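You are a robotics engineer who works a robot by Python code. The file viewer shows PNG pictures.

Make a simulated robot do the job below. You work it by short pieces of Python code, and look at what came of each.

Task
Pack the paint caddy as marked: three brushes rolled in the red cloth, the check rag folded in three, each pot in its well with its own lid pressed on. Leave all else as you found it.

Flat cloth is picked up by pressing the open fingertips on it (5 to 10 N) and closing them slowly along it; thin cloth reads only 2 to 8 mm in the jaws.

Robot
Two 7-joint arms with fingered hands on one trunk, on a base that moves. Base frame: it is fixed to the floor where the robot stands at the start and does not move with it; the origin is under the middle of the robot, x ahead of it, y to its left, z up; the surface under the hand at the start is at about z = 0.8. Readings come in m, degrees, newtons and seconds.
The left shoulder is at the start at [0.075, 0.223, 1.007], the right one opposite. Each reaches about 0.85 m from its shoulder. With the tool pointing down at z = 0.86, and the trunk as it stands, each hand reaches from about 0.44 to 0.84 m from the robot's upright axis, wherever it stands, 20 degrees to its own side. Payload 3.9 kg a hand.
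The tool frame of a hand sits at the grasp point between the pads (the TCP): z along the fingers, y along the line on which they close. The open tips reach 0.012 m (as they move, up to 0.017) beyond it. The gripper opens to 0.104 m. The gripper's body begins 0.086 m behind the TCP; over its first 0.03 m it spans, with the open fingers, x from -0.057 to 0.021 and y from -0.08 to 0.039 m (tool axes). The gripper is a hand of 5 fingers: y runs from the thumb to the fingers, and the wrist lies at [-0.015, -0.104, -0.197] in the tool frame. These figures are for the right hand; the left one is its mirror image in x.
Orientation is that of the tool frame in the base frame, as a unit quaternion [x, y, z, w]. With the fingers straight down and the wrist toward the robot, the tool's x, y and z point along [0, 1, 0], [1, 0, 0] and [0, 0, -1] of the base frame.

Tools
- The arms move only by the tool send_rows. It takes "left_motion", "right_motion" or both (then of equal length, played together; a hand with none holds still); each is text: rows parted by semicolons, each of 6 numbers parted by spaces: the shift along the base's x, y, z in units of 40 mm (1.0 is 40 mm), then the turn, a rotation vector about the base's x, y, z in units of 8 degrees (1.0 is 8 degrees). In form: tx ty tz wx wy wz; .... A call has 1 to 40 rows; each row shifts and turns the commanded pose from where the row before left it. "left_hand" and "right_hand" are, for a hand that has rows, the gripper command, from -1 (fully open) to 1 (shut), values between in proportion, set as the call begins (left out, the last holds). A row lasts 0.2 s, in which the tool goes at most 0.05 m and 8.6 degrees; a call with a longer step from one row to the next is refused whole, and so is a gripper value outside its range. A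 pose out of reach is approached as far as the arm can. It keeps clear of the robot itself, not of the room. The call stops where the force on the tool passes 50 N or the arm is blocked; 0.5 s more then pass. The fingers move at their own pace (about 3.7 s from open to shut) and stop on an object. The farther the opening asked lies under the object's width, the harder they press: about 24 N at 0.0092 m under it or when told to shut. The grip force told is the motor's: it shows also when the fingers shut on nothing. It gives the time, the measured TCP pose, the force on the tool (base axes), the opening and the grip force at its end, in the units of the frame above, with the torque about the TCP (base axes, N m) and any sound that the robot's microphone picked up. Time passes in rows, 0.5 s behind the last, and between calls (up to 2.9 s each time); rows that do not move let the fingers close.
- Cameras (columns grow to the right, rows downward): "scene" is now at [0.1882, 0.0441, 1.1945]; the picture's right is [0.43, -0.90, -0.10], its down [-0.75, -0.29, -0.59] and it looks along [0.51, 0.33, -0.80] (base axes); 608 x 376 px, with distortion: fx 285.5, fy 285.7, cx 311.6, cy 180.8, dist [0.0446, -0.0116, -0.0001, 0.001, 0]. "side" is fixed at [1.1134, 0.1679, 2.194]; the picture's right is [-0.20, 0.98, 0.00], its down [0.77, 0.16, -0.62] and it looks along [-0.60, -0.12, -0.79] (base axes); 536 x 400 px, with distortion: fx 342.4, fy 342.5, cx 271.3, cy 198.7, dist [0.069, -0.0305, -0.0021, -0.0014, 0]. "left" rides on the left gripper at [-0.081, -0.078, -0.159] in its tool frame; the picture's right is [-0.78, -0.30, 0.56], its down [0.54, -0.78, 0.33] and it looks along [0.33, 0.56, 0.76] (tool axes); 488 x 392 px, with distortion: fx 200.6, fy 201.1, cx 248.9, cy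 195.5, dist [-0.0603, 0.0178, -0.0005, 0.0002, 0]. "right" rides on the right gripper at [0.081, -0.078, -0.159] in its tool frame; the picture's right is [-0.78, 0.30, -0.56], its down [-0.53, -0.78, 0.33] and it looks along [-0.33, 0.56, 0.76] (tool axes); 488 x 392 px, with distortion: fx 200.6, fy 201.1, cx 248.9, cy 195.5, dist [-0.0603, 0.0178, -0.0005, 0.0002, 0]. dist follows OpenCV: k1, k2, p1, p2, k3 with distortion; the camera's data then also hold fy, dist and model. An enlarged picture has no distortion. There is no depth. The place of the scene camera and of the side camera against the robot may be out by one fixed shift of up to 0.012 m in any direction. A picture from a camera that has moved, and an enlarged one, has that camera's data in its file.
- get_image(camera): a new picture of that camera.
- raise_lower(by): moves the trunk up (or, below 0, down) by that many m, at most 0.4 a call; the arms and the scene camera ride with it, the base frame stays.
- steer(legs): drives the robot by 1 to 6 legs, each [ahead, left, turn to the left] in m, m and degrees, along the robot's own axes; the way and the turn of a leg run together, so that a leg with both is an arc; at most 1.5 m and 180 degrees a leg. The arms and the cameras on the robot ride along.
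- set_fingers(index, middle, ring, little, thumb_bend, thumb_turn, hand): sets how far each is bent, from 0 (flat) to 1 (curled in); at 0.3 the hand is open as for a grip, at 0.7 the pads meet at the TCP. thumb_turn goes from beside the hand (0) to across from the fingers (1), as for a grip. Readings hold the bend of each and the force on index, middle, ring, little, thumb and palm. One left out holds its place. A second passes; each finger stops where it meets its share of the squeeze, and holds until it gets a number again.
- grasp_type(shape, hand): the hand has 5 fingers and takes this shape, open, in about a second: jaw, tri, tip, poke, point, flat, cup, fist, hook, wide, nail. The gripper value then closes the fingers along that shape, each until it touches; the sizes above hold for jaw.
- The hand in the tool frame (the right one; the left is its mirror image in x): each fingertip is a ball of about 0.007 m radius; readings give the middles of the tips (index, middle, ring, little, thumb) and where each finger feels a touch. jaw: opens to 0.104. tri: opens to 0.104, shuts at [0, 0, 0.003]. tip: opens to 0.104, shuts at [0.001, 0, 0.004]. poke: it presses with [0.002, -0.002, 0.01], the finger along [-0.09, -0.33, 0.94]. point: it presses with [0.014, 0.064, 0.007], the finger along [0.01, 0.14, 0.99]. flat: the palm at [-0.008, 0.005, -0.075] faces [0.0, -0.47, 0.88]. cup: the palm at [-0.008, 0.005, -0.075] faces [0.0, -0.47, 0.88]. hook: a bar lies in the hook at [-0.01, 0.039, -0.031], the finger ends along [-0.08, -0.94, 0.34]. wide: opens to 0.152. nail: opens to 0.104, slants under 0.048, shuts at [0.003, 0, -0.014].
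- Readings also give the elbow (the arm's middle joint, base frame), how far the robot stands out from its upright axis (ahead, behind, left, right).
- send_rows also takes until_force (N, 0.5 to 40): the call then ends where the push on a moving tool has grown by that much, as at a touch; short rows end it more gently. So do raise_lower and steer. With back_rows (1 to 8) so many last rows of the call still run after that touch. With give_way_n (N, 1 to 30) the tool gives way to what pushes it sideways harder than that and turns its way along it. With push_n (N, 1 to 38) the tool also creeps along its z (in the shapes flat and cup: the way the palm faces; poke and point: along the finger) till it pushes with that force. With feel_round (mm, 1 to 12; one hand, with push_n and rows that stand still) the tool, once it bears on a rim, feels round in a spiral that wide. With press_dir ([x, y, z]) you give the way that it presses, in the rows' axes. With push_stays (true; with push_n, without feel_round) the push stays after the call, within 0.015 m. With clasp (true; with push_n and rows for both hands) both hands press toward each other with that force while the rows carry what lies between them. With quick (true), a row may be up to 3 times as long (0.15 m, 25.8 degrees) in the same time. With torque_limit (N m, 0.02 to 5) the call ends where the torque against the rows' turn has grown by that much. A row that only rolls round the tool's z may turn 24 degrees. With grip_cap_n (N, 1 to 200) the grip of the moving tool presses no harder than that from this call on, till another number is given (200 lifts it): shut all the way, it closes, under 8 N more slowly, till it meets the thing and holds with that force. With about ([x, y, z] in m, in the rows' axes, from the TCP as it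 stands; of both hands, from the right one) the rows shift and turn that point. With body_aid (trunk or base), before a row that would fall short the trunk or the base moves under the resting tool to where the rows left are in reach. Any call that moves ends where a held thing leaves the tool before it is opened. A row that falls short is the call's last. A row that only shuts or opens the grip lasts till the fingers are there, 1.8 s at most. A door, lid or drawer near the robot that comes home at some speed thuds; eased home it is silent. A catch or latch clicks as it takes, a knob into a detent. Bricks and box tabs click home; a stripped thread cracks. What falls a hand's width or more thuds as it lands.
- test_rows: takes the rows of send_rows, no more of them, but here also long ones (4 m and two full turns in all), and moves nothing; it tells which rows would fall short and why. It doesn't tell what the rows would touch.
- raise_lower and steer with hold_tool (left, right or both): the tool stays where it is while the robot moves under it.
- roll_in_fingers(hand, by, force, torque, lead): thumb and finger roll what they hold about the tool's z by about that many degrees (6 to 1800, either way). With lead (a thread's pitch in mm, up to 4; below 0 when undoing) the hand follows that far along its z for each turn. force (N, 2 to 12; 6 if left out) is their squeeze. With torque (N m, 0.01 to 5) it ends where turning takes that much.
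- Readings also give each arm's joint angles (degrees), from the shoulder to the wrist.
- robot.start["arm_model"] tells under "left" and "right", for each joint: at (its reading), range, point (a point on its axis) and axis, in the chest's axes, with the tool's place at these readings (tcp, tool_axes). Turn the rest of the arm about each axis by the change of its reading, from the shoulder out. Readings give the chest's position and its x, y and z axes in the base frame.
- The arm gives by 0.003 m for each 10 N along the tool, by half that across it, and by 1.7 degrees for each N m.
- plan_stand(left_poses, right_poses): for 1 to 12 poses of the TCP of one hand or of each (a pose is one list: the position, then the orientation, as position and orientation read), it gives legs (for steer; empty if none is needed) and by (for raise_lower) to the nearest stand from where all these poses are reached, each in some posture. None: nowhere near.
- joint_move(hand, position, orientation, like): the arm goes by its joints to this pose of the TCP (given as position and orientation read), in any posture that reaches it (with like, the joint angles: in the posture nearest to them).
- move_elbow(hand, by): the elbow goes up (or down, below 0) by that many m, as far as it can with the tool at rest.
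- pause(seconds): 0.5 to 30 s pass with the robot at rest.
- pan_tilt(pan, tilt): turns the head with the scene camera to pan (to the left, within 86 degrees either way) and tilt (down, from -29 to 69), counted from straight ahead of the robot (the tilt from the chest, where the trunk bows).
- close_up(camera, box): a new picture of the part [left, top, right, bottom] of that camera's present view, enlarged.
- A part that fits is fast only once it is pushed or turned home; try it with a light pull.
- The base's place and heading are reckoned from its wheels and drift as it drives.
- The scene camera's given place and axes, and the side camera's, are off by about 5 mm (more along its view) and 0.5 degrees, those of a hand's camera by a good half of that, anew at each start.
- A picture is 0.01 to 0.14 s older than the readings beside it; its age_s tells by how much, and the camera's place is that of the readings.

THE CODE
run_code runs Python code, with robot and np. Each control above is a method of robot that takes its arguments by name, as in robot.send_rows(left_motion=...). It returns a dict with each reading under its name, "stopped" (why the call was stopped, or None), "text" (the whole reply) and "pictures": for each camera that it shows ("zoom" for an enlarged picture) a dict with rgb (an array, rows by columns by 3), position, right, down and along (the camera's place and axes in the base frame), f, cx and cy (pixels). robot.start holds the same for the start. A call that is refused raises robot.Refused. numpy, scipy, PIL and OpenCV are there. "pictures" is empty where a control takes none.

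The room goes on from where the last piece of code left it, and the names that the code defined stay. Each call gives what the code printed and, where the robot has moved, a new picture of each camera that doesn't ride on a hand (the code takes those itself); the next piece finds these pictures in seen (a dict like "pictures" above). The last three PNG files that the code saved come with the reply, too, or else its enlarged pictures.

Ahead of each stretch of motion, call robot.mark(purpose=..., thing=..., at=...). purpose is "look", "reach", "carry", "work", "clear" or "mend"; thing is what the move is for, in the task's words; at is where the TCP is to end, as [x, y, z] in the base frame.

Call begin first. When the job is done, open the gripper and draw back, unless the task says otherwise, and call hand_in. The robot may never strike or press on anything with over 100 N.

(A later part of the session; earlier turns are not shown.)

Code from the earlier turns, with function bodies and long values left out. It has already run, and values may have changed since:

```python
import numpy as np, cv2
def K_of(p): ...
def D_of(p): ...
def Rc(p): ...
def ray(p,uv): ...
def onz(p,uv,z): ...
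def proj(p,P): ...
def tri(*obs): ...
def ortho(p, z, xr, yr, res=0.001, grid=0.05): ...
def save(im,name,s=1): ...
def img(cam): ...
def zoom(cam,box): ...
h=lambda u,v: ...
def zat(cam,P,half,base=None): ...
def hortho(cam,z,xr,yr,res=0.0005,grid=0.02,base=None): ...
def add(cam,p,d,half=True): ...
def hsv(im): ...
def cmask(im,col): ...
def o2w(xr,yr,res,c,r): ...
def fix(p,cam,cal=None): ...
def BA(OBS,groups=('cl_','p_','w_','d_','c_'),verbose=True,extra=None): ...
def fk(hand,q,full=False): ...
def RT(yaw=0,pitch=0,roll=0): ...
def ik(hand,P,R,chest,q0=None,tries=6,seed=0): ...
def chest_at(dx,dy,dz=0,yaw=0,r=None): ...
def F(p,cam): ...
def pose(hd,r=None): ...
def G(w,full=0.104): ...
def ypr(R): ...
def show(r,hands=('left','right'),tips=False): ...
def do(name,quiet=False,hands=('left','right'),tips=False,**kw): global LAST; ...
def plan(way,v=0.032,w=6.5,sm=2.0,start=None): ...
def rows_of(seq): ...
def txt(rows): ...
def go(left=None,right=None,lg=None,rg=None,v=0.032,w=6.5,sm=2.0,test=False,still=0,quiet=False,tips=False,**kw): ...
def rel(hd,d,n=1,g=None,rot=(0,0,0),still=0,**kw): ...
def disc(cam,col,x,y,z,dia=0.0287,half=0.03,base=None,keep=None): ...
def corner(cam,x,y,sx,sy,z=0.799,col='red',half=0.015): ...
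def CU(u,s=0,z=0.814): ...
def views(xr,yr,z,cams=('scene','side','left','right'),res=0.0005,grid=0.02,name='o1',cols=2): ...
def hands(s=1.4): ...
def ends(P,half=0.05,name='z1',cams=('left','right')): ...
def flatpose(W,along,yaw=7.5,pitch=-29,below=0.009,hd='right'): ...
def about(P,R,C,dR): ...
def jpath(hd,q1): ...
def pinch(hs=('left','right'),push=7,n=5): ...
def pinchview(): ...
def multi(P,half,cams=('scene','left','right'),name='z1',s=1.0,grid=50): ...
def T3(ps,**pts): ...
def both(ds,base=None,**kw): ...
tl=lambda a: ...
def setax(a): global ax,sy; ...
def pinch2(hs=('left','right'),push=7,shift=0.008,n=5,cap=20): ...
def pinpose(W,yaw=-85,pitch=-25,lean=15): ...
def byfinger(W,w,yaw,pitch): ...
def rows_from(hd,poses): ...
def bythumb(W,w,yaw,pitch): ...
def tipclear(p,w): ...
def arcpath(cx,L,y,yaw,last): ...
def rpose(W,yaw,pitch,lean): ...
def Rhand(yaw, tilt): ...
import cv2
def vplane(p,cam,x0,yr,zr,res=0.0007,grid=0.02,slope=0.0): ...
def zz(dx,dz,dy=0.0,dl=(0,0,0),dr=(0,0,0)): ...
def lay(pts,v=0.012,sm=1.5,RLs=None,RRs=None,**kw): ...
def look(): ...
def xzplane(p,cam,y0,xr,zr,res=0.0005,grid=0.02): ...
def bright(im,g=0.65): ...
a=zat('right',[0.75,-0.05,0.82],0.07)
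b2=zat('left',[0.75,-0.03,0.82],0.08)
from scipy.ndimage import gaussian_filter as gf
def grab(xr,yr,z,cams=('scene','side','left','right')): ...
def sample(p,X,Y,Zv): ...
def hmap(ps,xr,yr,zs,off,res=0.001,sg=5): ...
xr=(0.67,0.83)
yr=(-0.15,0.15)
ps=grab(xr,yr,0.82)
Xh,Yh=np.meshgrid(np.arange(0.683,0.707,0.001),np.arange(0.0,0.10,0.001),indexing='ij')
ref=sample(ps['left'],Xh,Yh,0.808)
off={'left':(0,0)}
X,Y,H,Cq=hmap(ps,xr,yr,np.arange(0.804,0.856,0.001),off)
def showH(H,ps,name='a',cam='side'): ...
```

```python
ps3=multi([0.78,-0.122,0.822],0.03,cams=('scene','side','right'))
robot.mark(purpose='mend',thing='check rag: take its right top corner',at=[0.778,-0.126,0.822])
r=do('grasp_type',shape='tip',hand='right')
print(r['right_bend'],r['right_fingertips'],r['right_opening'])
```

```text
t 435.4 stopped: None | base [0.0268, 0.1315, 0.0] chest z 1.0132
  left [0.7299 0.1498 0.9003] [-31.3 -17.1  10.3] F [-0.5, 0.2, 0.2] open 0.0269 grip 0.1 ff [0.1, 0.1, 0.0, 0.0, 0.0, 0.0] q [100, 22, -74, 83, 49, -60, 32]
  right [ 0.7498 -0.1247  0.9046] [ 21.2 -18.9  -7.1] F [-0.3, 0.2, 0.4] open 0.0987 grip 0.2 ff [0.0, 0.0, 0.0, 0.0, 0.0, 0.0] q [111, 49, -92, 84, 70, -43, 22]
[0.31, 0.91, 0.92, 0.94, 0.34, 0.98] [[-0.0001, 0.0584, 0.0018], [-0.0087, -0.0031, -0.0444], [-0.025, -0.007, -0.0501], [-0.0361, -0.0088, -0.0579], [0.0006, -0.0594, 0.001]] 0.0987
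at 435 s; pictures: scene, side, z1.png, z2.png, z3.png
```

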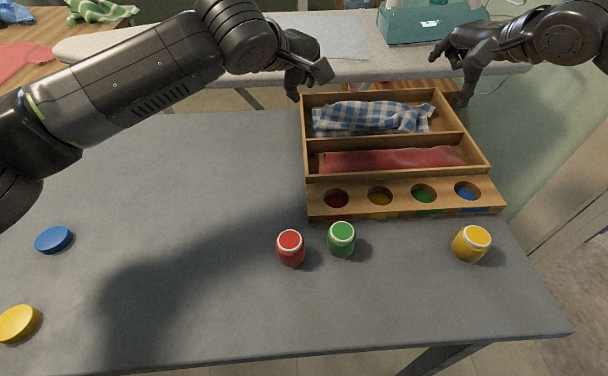

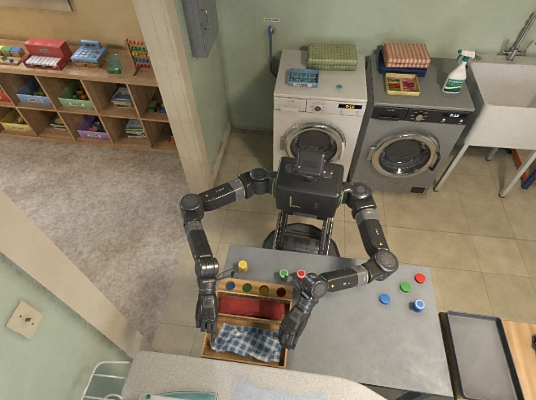

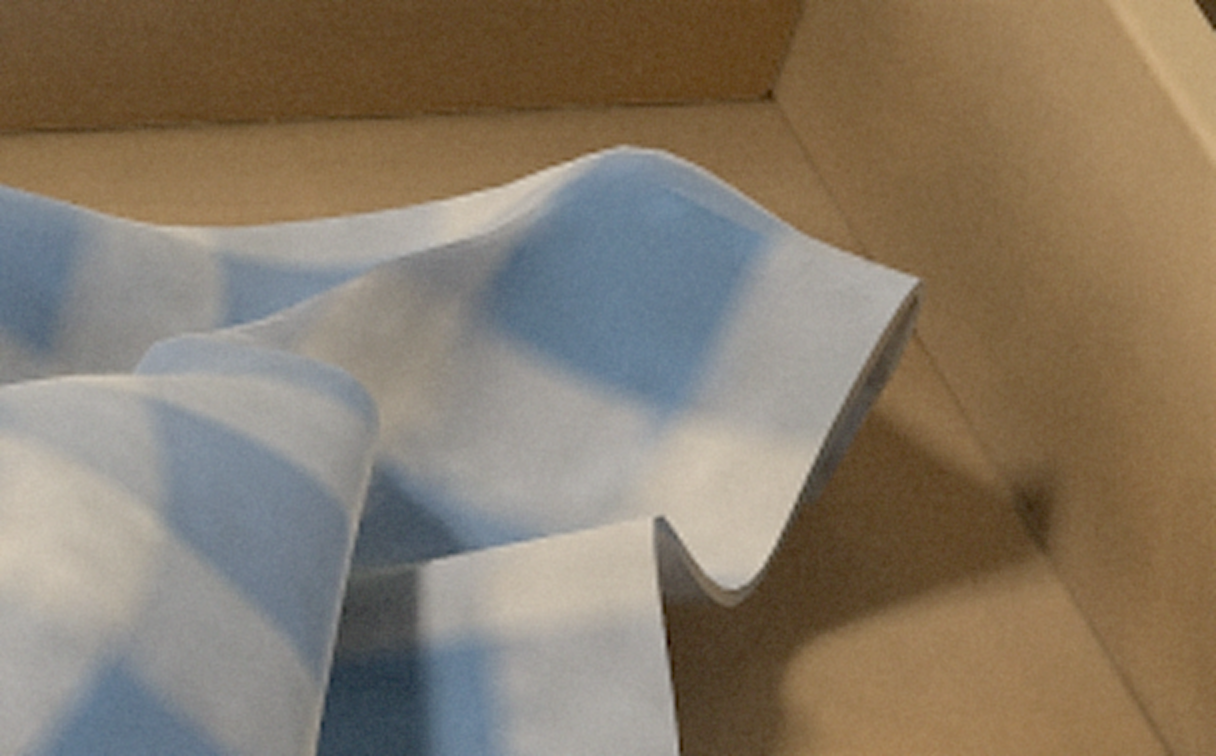

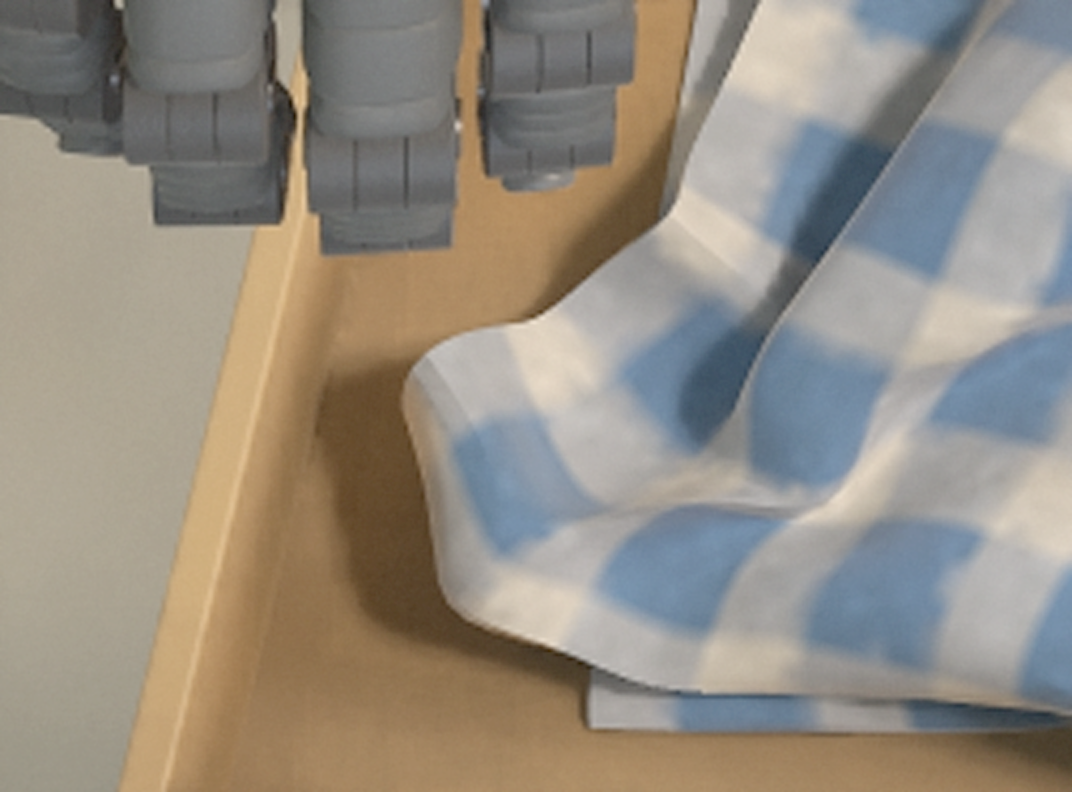

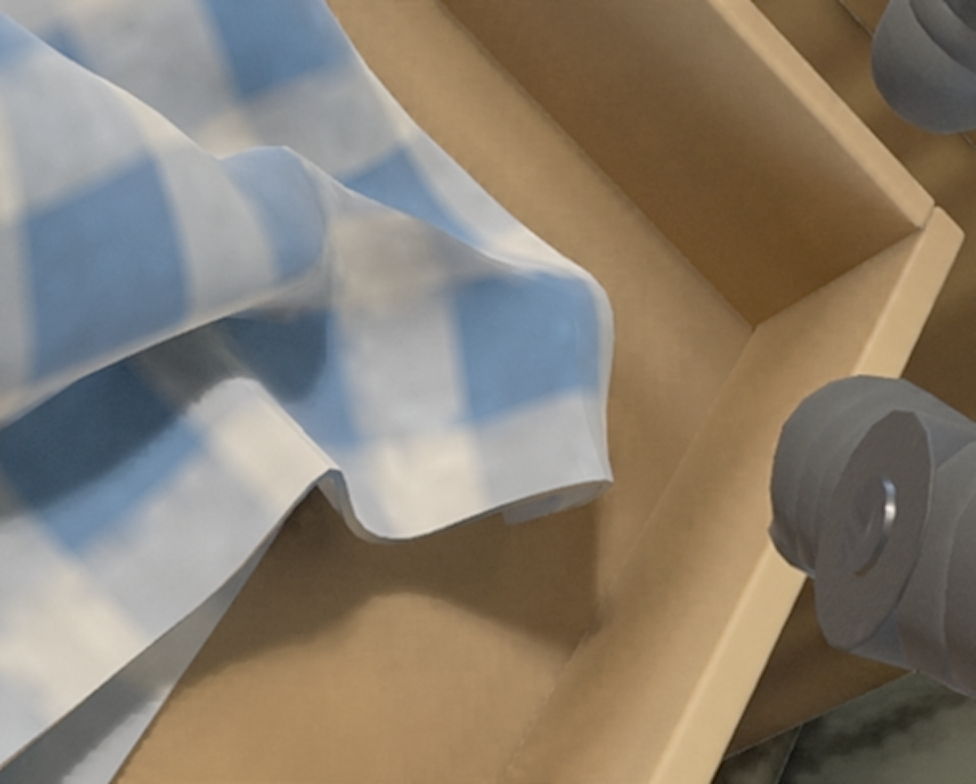

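```python
T3(ps3,tip=[(918,280),(412,368),(611,485)],tip2=[(918,280),None,(611,485)],peak=[(625,148),(455,605),(597,280)],dip=[(735,604),(535,320),(385,540)],pk2=[(657,517),(672,212),(333,470)],corner=[(772,96),None,(753,328)])
for n,uv in dict(wall_in_far=(922,228),wall_in=(855,372),wall_in2=(650,783)).items(): print(n,onz(ps3[2],h(*uv),0.837).round(4))
print('floor corner',onz(ps3[2],h(753,328),0.806).round(4),'L2 corner',onz(ps3[1],h(590,725),0.812).round(4))
```

```text
tip (array([ 0.7795, -0.1383,  0.8228]), [0.0014, 0.0016, 0.0005])
tip2 (array([ 0.7832, -0.1391,  0.8195]), [0.0002, 0.0002])
peak (array([ 0.8035, -0.1249,  0.818 ]), [0.001, 0.0026, 0.0018])
dip (array([ 0.7667, -0.1277,  0.8046]), [0.0017, 0.0031, 0.0016])
pk2 (array([ 0.7549, -0.1136,  0.8207]), [0.0012, 0.0012, 0.0008])
corner (array([ 0.84  , -0.1502,  0.7981]), [0.0006, 0.0006])
wall_in_far [ 0.8348 -0.1481  0.837 ]
wall_in [ 0.8069 -0.1505  0.837 ]
wall_in2 [ 0.746  -0.1545  0.837 ]
floor corner [ 0.832  -0.1472  0.806 ] L2 corner [ 0.8115 -0.1087  0.812 ]
at 435 s; pictures: none, as the robot has not moved
```

```python
Rp=RT(-8,-4,-20)
way=[([0.765,-0.122,0.875],Rp),([0.775,-0.1255,0.850],Rp)]
t=go(right=way+[([0.776,-0.1255,0.820],Rp)],test=True)
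if 'every row is in reach' in str(t):
    do('send_rows',right_motion='0 0 0 0 0 0',right_hand=G(0.034),quiet=True)
    go(right=way,v=0.015,sm=1.5,tips=True)
    ps3=multi([0.78,-0.125,0.835],0.04,cams=('scene','side','right'))
```

```text
10 rows: every row is in reach
right fingertips at the last pose, as now bent (base frame): [[0.833, -0.134, 0.822], [0.77, -0.118, 0.865], [0.764, -0.13, 0.875], [0.761, -0.138, 0.886], [0.718, -0.118, 0.814]]
t 439.6 stopped: None | base [0.0268, 0.1315, 0.0] chest z 1.0131
  right [ 0.7749 -0.1255  0.85  ] [ -7.7  -3.9 -20.1] F [-0.1, 0.0, 0.7] open 0.0337 grip 0.2 ff [0.0, 0.0, 0.1, 0.0, 0.1, 0.0] q [112, 26, -100, 63, 56, -72, 46]
    tips [[0.0004, 0.0244, 0.0033], [-0.009, -0.0033, -0.0465], [-0.0253, -0.0064, -0.0551], [-0.0366, -0.008, -0.0608], [0.0001, -0.025, 0.003]] [0.57, 0.93, 0.95, 0.96, 0.57, 1.0]
  note: ["right joints allow a turn about the tool's z of: [60.0, -60.0]"]
at 440 s; pictures: scene, side, z1.png, z2.png, z3.png
```

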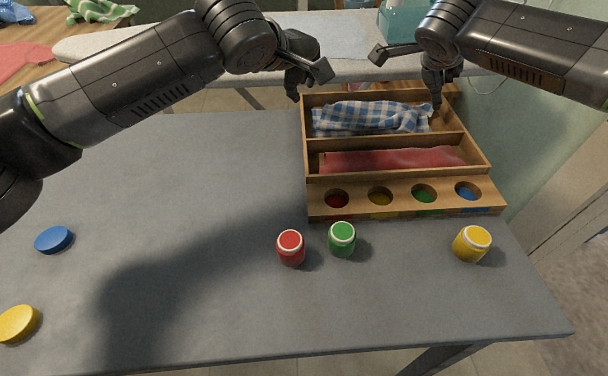

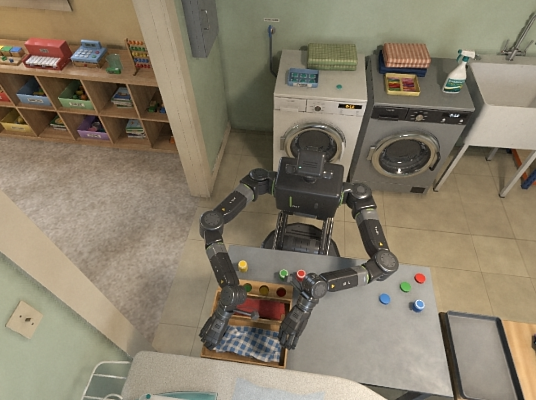

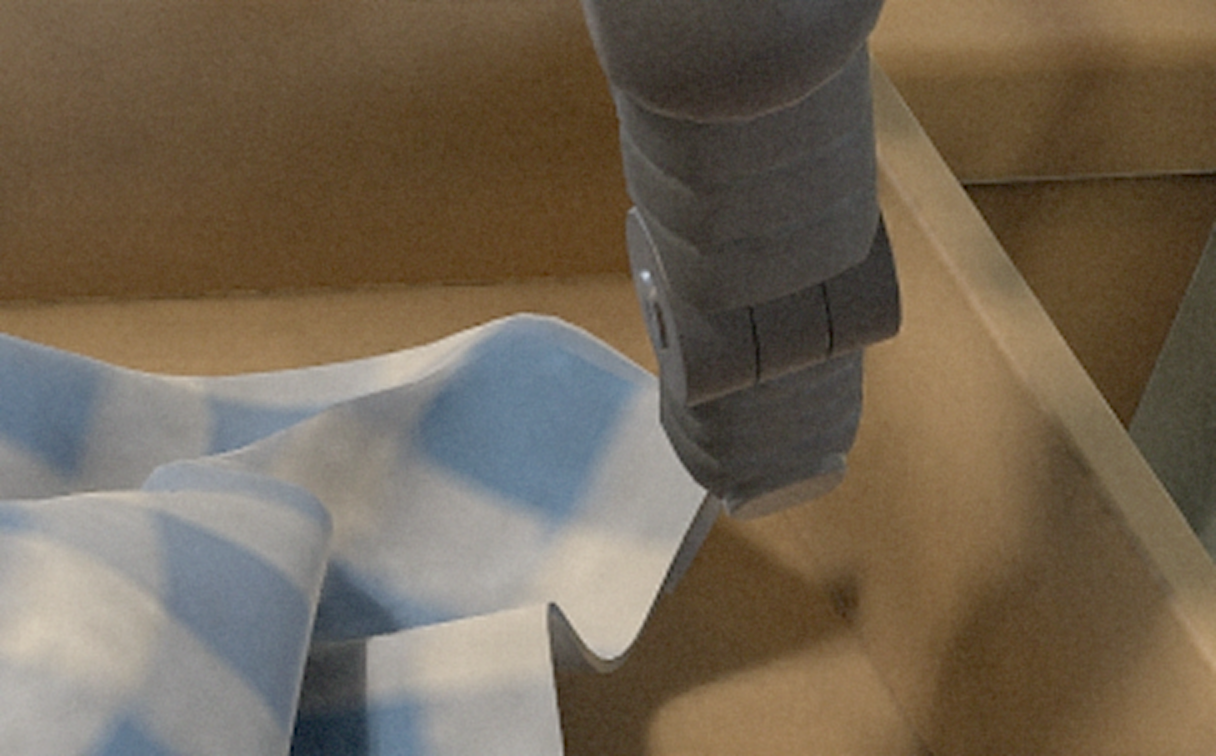

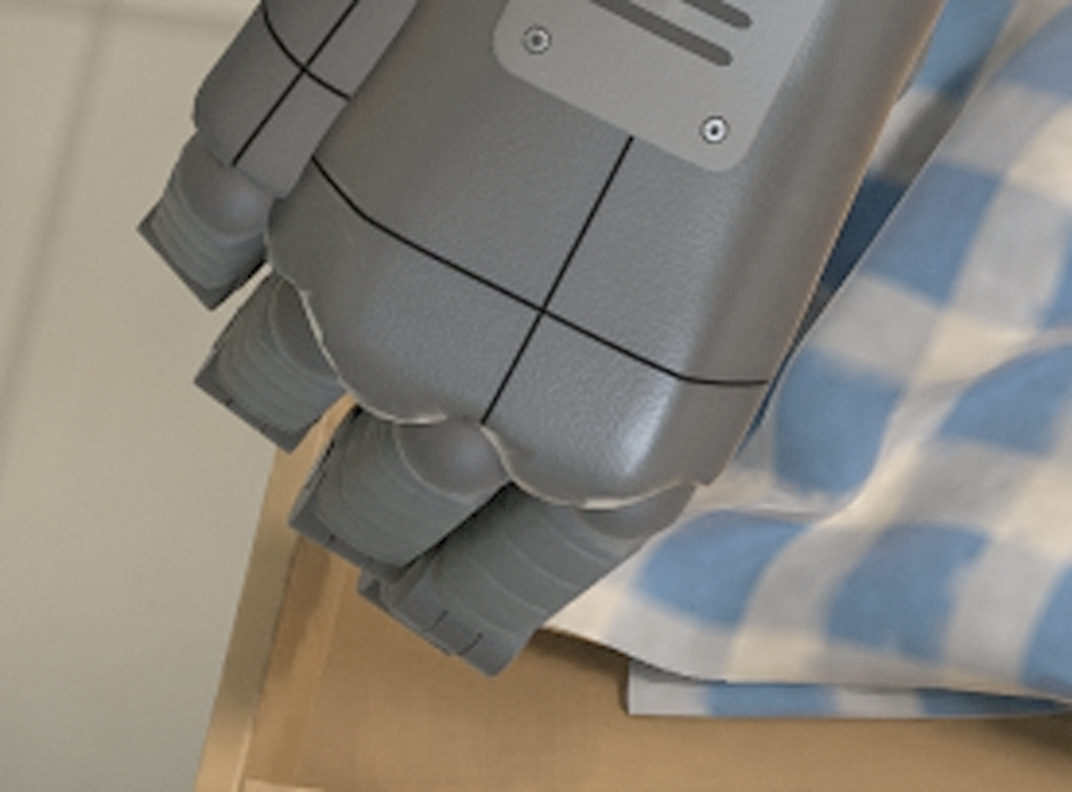

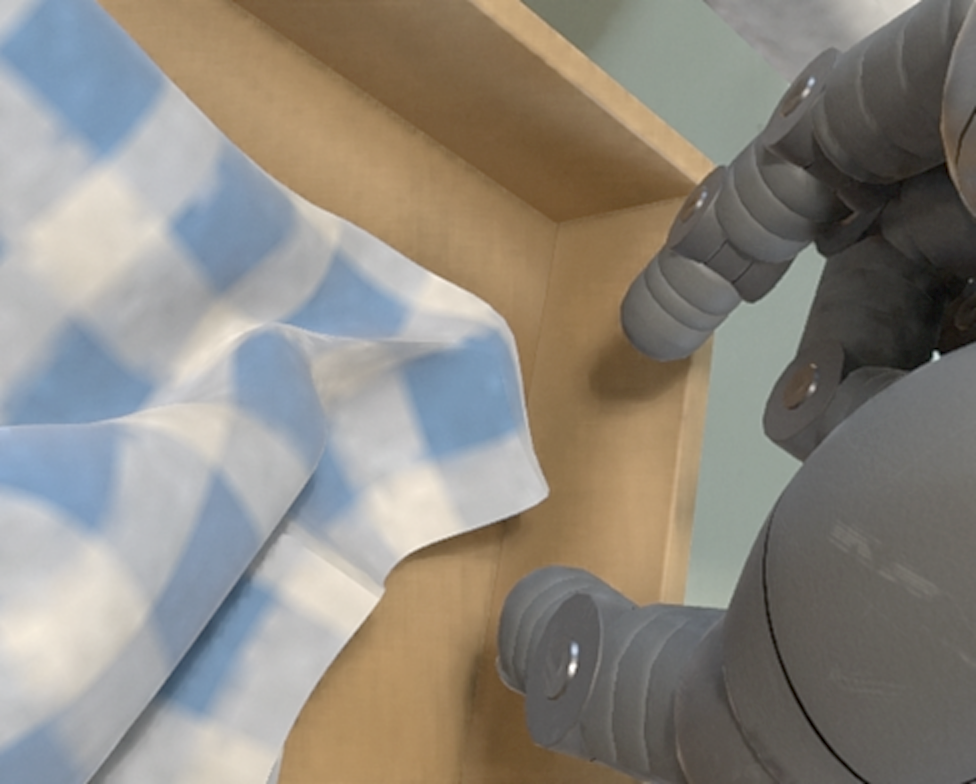

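```python
r=go(right=[([0.7775,-0.126,0.8185],Rp)],v=0.008,sm=1,until_force=3)
r=do('send_rows',right_motion='0 0 0 0 0 0',right_hand=1,grip_cap_n=20,tips=True)
a=zat('right',[0.78,-0.125,0.82],0.035)
r=go(right=[([0.772,-0.118,0.868],Rp)],v=0.014,sm=1.5)
b=zat('right',[0.772,-0.118,0.85],0.05); c=zat('scene',[0.772,-0.10,0.85],0.06)
save(bright(np.hstack([a['rgb'],b['rgb']])),'a',1.4); save(bright(c['rgb']),'b',1.6)
```

```text
t 441.3 stopped: None | base [0.0268, 0.1315, 0.0] chest z 1.0132
  right [ 0.7779 -0.1251  0.8202] [ -8.2  -4.  -20.1] F [0.0, 0.3, 2.9] open 0.0337 grip 0.1 ff [0.1, 0.0, 0.0, 0.0, 2.1, 0.0] q [108, 25, -100, 61, 54, -70, 47]
  note: ["right joints allow a turn about the tool's z of: [60.0, -60.0]"]
t 443.8 stopped: None | base [0.0268, 0.1315, 0.0] chest z 1.0131
  left [0.7298 0.1505 0.9003] [-31.3 -17.2  10.2] F [-0.3, 0.6, -0.1] open 0.0269 grip 0.0 ff [0.1, 0.0, 0.0, 0.0, 0.0, 0.0] q [100, 22, -74, 83, 49, -60, 32]
    tips [[-0.0056, 0.02, 0.0039], [0.0105, 0.02, 0.0033], [0.0275, 0.0209, -0.0002], [0.0421, 0.0228, -0.0115], [0.0005, -0.0212, 0.0033]] [0.6, 0.6, 0.6, 0.6, 0.59, 1.0]
  right [ 0.7776 -0.1252  0.8195] [ -8.   -3.9 -20.1] F [-0.7, 0.2, 3.3] open 0.0 grip 20.2 ff [0.0, 0.0, 0.0, 0.0, 2.5, 0.0] q [108, 25, -100, 61, 54, -70, 47]
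    tips [[0.0019, 0.0058, 0.0055], [-0.0082, -0.0029, -0.0532], [-0.0253, -0.0066, -0.0597], [-0.0364, -0.0079, -0.0663], [-0.0011, -0.0097, 0.0039]] [0.67, 0.96, 0.98, 0.99, 0.7, 1.0]
  note: ["right joints allow a turn about the tool's z of: [60.0, -60.0]"]
t 445.4 stopped: None | base [0.0268, 0.1315, 0.0] chest z 1.0121
  right [ 0.7723 -0.1185  0.8675] [ -8.2  -4.  -20.1] F [-0.1, 0.1, 0.5] open 0.0 grip 8.7 ff [0.0, 0.0, 0.1, 0.0, 0.0, 0.0] q [113, 25, -100, 63, 57, -74, 46]
  note: ["right joints allow a turn about the tool's z of: [60.0, -60.0]"]
at 445 s; pictures: scene, side, a.png, b.png
```

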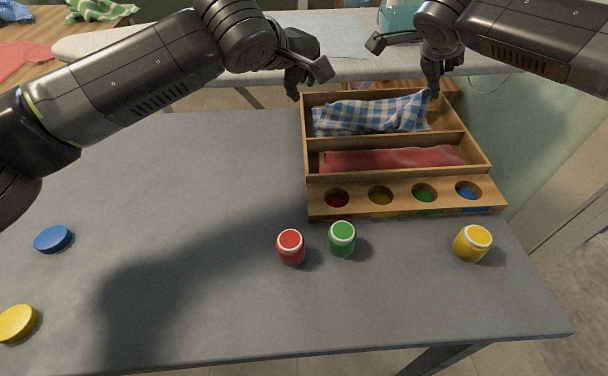

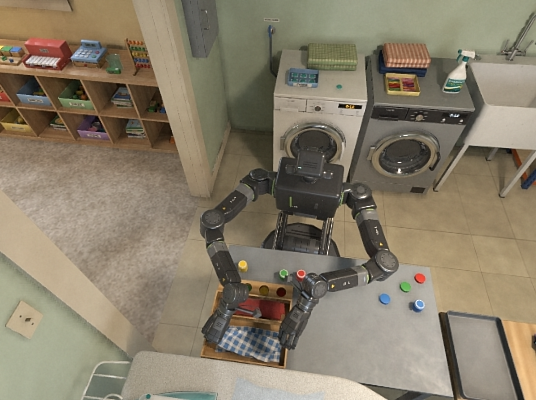

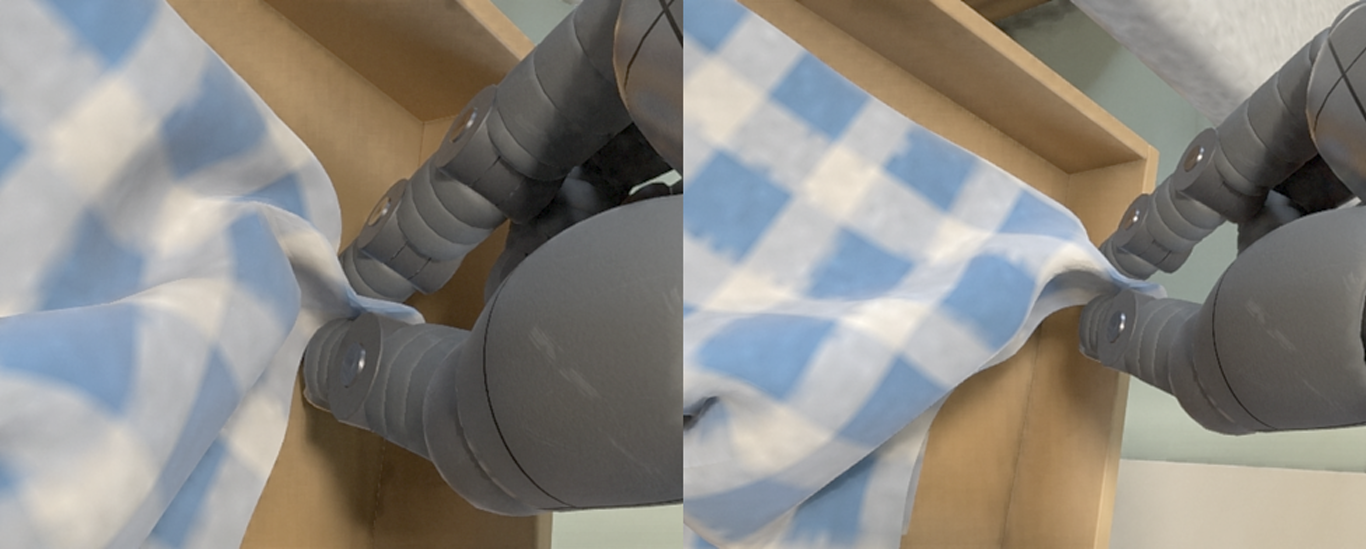

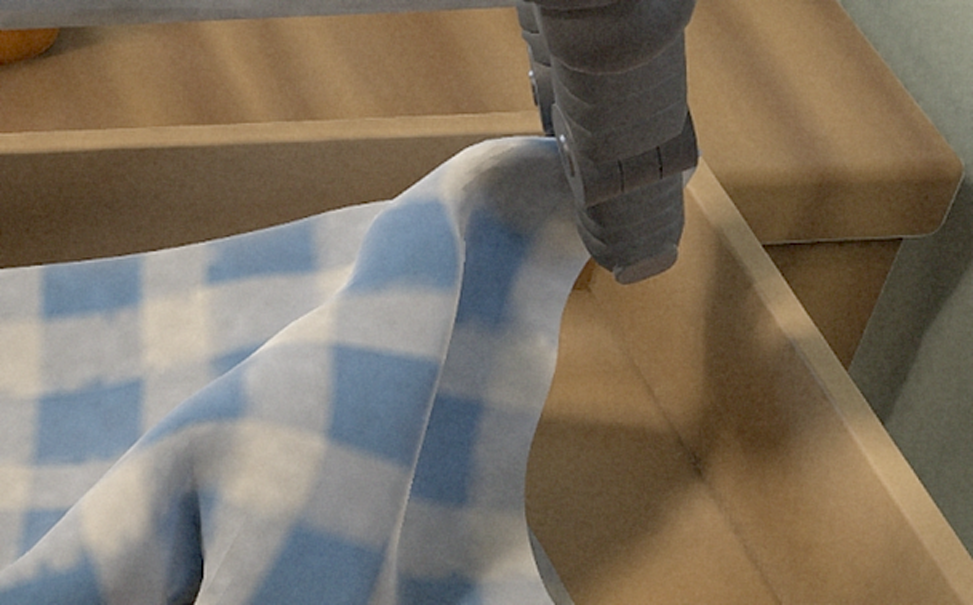

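```python
RRh=RT(0,-30,0)
wayR=[([0.745,-0.085,0.96],RT(-4,-15,-10)),([0.72,-0.05,1.08],RT(0,-25,0)),([0.705,-0.04,1.19],RRh)]
RLr=RT(-45,-35,0)
wayL=[([0.715,0.165,0.92],Rhand(-35,-22)),([0.69,0.175,0.95],RT(-40,-30,0)),([0.67,0.17,0.97],RLr)]
t=go(left=wayL,right=wayR,test=True)
robot.mark(purpose='mend',thing='check rag: lift it by the corner to lay it again',at=wayR[-1][0])
if 'every row is in reach' in str(t):
    go(left=wayL,right=wayR,v=0.02,sm=2,still=2)
    hands(); save(bright(zat('scene',[[0.72,0.0,0.82],[0.70,0.0,1.05]],0.13)['rgb']),'a',1.8); save(zat('side',[[0.72,0.0,0.82],[0.70,0.0,1.15]],0.13)['rgb'],'b',2)
```

```text
13 rows: every row is in reach
left fingertips at the last pose, as now bent (base frame): [[0.679, 0.152, 0.978], [0.691, 0.164, 0.978], [0.702, 0.177, 0.982], [0.708, 0.19, 0.993], [0.659, 0.18, 0.955]]
right fingertips at the last pose, as now bent (base frame): [[0.713, -0.036, 1.189], [0.674, -0.05, 1.24], [0.668, -0.066, 1.243], [0.664, -0.078, 1.248], [0.699, -0.039, 1.182]]
t 450.5 stopped: None | base [0.0268, 0.1315, 0.0] chest z 1.0124
  left [0.6701 0.1694 0.9692] [-44.8 -34.9  -0. ] F [0.0, 0.6, -0.1] open 0.0269 grip 0.1 ff [0.1, 0.0, 0.0, 0.0, 0.1, 0.0] q [94, 40, -64, 99, 67, -40, 18]
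  right [ 0.7055 -0.0397  1.1895] [ -0.3 -30.1   0.3] F [-0.5, 0.0, -0.1] open 0.0 grip 8.9 ff [0.0, 0.0, 0.0, 0.0, 0.0, 0.0] q [136, 34, -82, 79, 63, -73, 48]
  note: ["left joints allow a turn about the tool's z of: [160.0, -160.0]", "right joints allow a turn about the tool's z of: [90.0, -80.0]"]
at 452 s; pictures: scene, side, h.png, a.png, b.png
```

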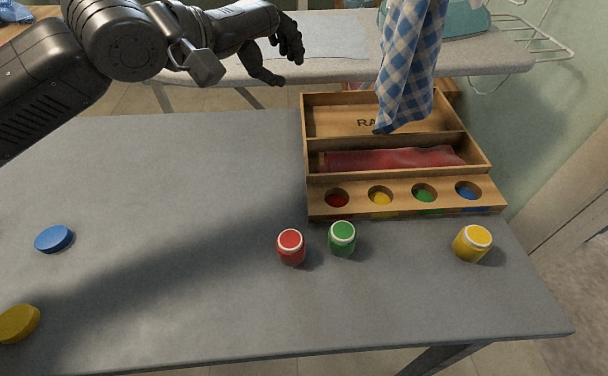

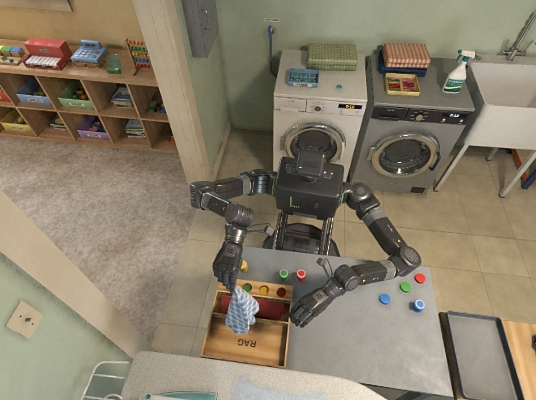

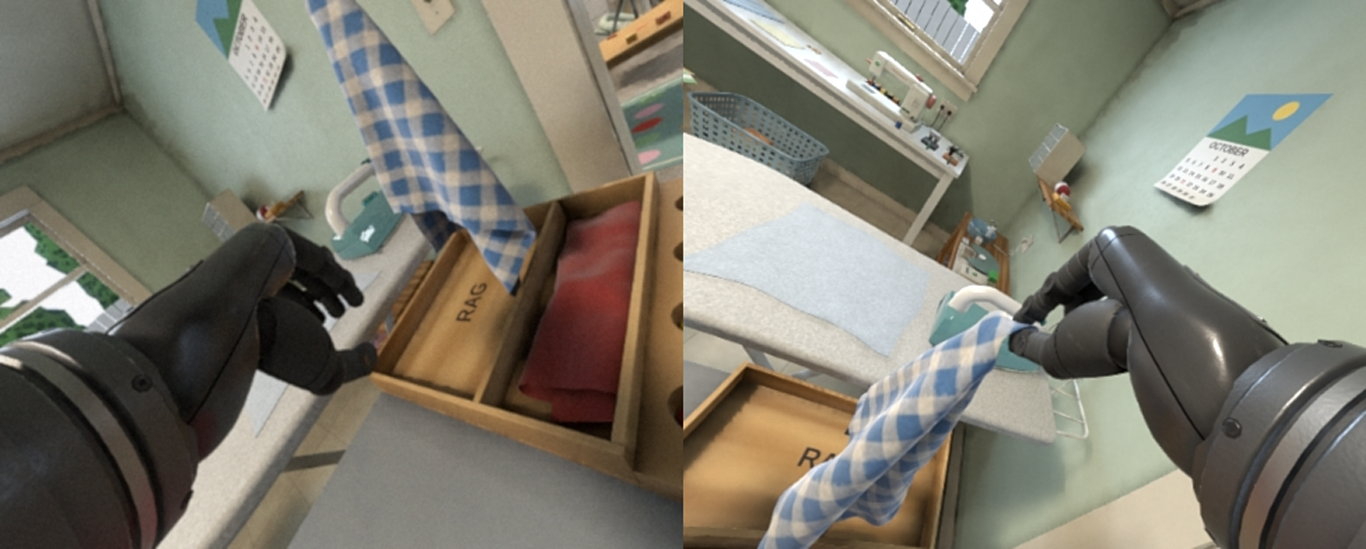

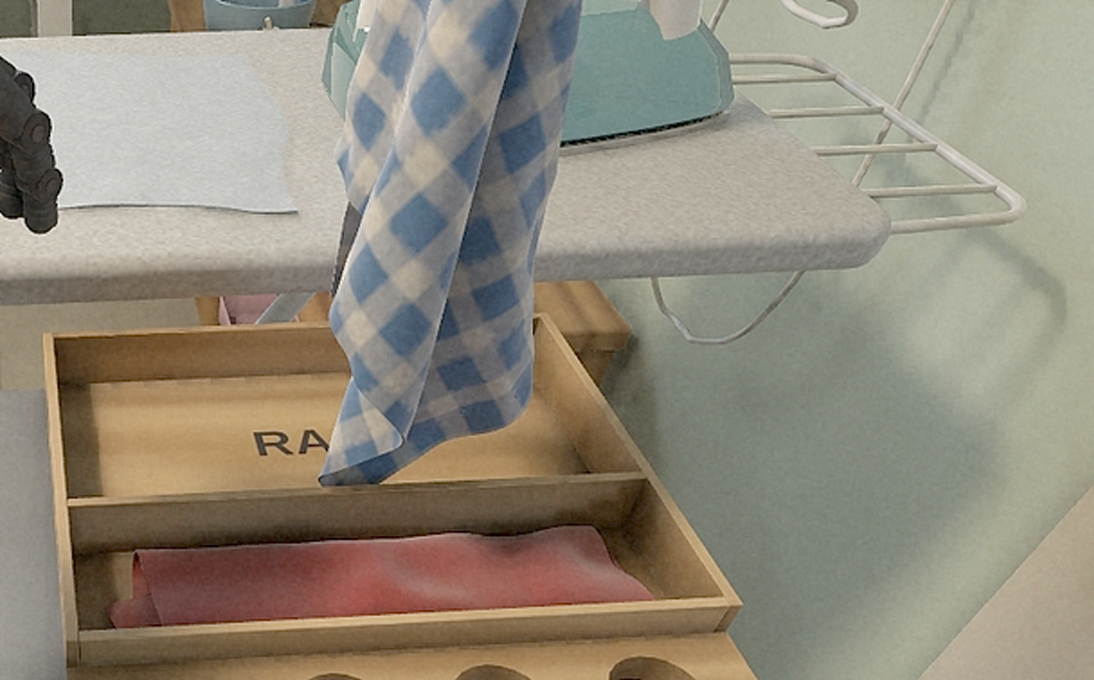

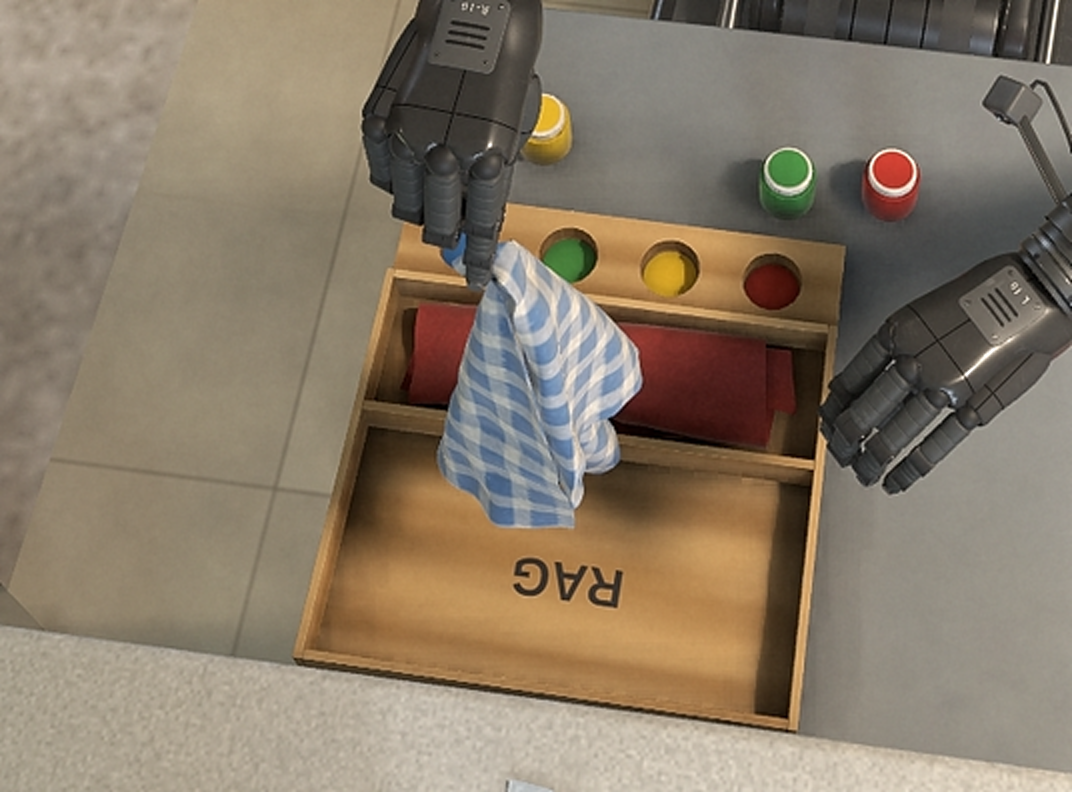

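```python
ps4=multi([[0.72,-0.02,0.88],[0.72,-0.02,1.0]],0.06,cams=('left','side','right'))
```

```text
at 452 s; pictures: z1.png, z2.png, z3.png
```

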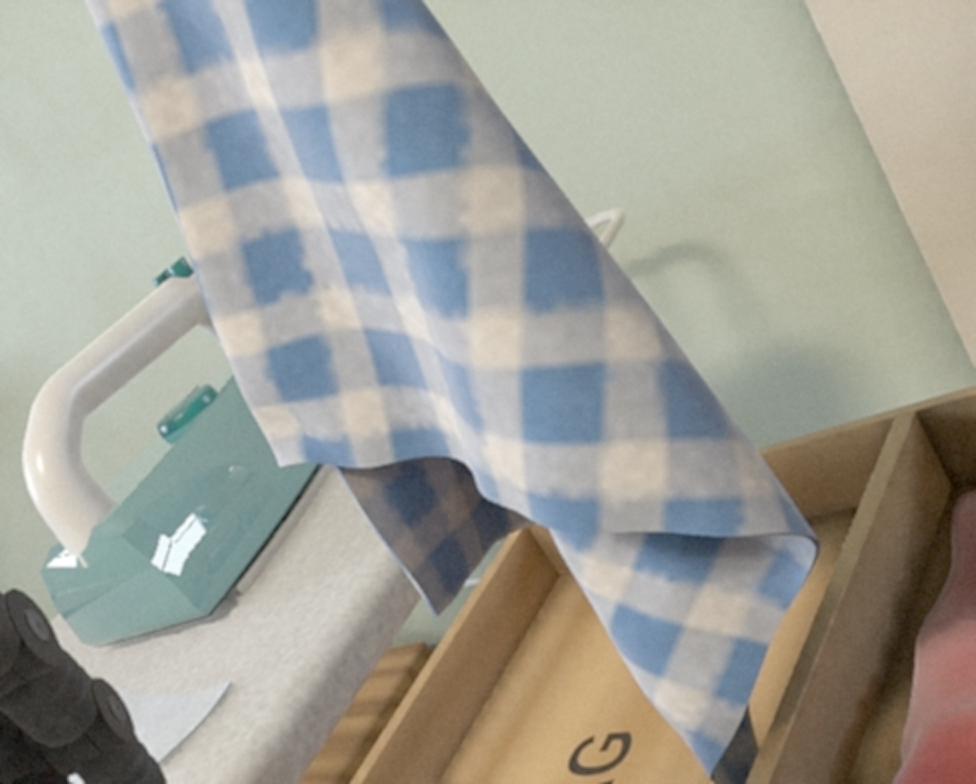

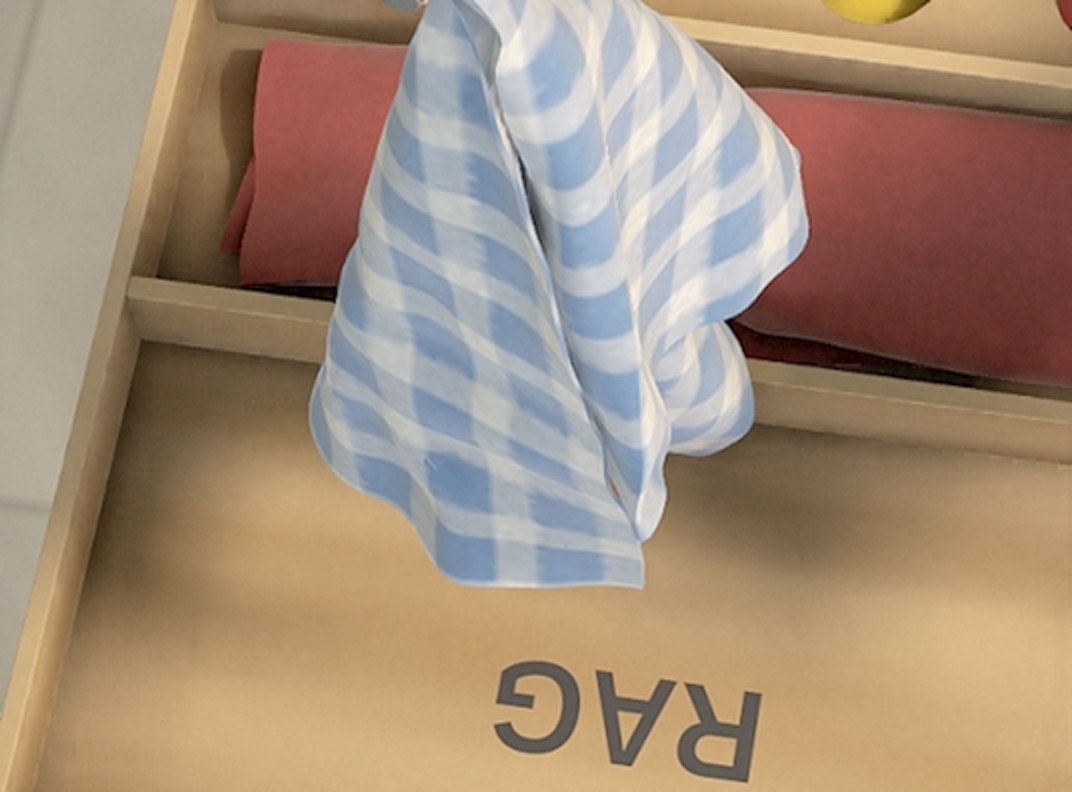

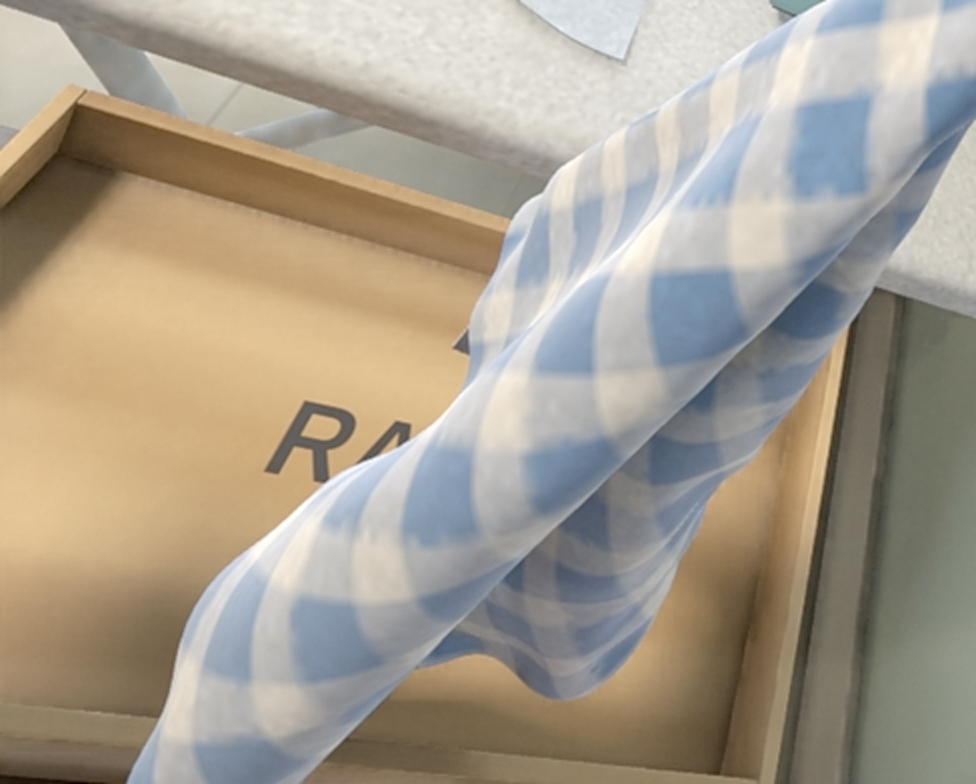

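```python
T3(ps4,TL=[(279,466),(648,540),(548,185)],TLb=[(279,466),(648,540),None],HR=[(438,613),(644,588),(452,347)],e1=[(465,462),(665,455),None],e2=[(500,505),(700,330),None],e3=[(817,540),(805,230),None])
# the side edge, as the left camera sees it: rays on planes
for n,uv in dict(a=(279,466),b=(340,467),c=(400,460),d=(465,462),e=(490,498),f=(550,528),g=(190,255),g2=(235,375)).items():
    p=ps4[0]; d=ray(p,h(*uv))[0]; o=np.array(p['position'])
    out=[]
    for y in (0.0,-0.01,-0.02):
        Xw=o+d*(y-o[1])/d[1]; out.append((Xw.round(3).tolist(),(proj(ps4[1],Xw)[0]*2).round().tolist()))
    print(n,out)
```

```text
TL (array([0.7591, 0.0119, 0.9735]), [0.001, 0.0008, 0.0014])
TLb (array([0.7581, 0.0122, 0.9728]), [0.0002, 0.0002])
HR (array([0.7476, 0.0051, 0.9007]), [0.0011, 0.0011, 0.0015])
e1 (array([ 7.210e-01, -4.000e-04,  9.419e-01]), [0.0101, 0.0101])
e2 (array([0.696 , 0.0089, 0.9379]), [0.0012, 0.0012])
e3 (array([0.64  , 0.0145, 0.9004]), [0.0142, 0.0142])
a [([0.773, 0.0, 0.968], [584.0, 600.0]), ([0.785, -0.01, 0.964], [531.0, 648.0]), ([0.797, -0.02, 0.96], [478.0, 696.0])]
b [([0.75, 0.0, 0.96], [610.0, 512.0]), ([0.761, -0.01, 0.956], [559.0, 555.0]), ([0.772, -0.02, 0.952], [509.0, 599.0])]
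c [([0.727, 0.0, 0.956], [634.0, 426.0]), ([0.737, -0.01, 0.951], [585.0, 465.0]), ([0.748, -0.02, 0.947], [536.0, 504.0])]
d [([0.707, 0.0, 0.948], [655.0, 357.0]), ([0.717, -0.01, 0.944], [608.0, 392.0]), ([0.726, -0.02, 0.939], [560.0, 427.0])]
e [([0.707, 0.0, 0.935], [658.0, 374.0]), ([0.716, -0.01, 0.93], [611.0, 409.0]), ([0.726, -0.02, 0.924], [565.0, 445.0])]
f [([0.695, 0.0, 0.921], [672.0, 348.0]), ([0.704, -0.01, 0.915], [627.0, 381.0]), ([0.713, -0.02, 0.909], [581.0, 415.0])]
g [([0.749, -0.0, 1.039], [590.0, 399.0]), ([0.76, -0.01, 1.038], [536.0, 440.0]), ([0.772, -0.02, 1.038], [481.0, 480.0])]
g2 [([0.764, 0.0, 1.002], [584.0, 517.0]), ([0.776, -0.01, 0.999], [530.0, 562.0]), ([0.788, -0.02, 0.997], [476.0, 607.0])]
at 452 s; pictures: none, as the robot has not moved
```

```python
RRt=Rhand(60,-22)
RLg=RT(-25,-15,-35)
wayR=[([0.725,-0.05,1.20],RRt)]
wayL=[([0.69,0.15,1.02],RLg)]
t=go(left=wayL+[([0.71,0.025,0.995],RLg)],right=wayR+[(None,None)],test=True)
robot.mark(purpose='mend',thing='check rag: take its left top corner',at=[0.71,0.025,0.995])
if 'every row is in reach' in str(t):
    do('grasp_type',shape='tip',hand='left',quiet=True)
    go(left=wayL,right=wayR,lg=G(0.05),v=0.02,w=5,sm=2,still=4)
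    ps4=multi([[0.71,0.01,0.92],[0.71,0.01,1.03]],0.055,cams=('left','side','scene'))
```

```text
16 rows: every row is in reach
left fingertips at the last pose, as now bent (base frame): [[0.724, 0.01, 1.001], [0.732, 0.021, 0.991], [0.742, 0.035, 0.985], [0.751, 0.051, 0.988], [0.691, 0.031, 0.987]]
right fingertips at the last pose, as now bent (base frame): [[0.726, -0.044, 1.196], [0.709, -0.058, 1.258], [0.718, -0.068, 1.268], [0.725, -0.075, 1.277], [0.721, -0.059, 1.195]]
t 457.5 stopped: None | base [0.0268, 0.1315, 0.0] chest z 1.013
  left [0.6898 0.1496 1.0204] [-25.4 -15.2 -34.8] F [0.4, 0.1, -0.2] open 0.0501 grip 0.1 ff [0.1, 0.1, 0.0, 0.0, 0.0, 0.0] q [102, 28, -60, 74, 94, -57, 25]
  right [ 0.7259 -0.0503  1.2009] [ 62.1 -10.5 -19.4] F [-0.5, 0.2, 0.1] open 0.0 grip 9.3 ff [0.1, 0.0, 0.1, 0.0, 0.1, 0.1] q [136, 13, -68, 18, 100, -85, -53]
  note: ["left joints allow a turn about the tool's z of: [60.0, -100.0]", "right joints allow a turn about the tool's z of: [130.0, 0.0]"]
at 457 s; pictures: scene, side, z1.png, z2.png, z3.png
```

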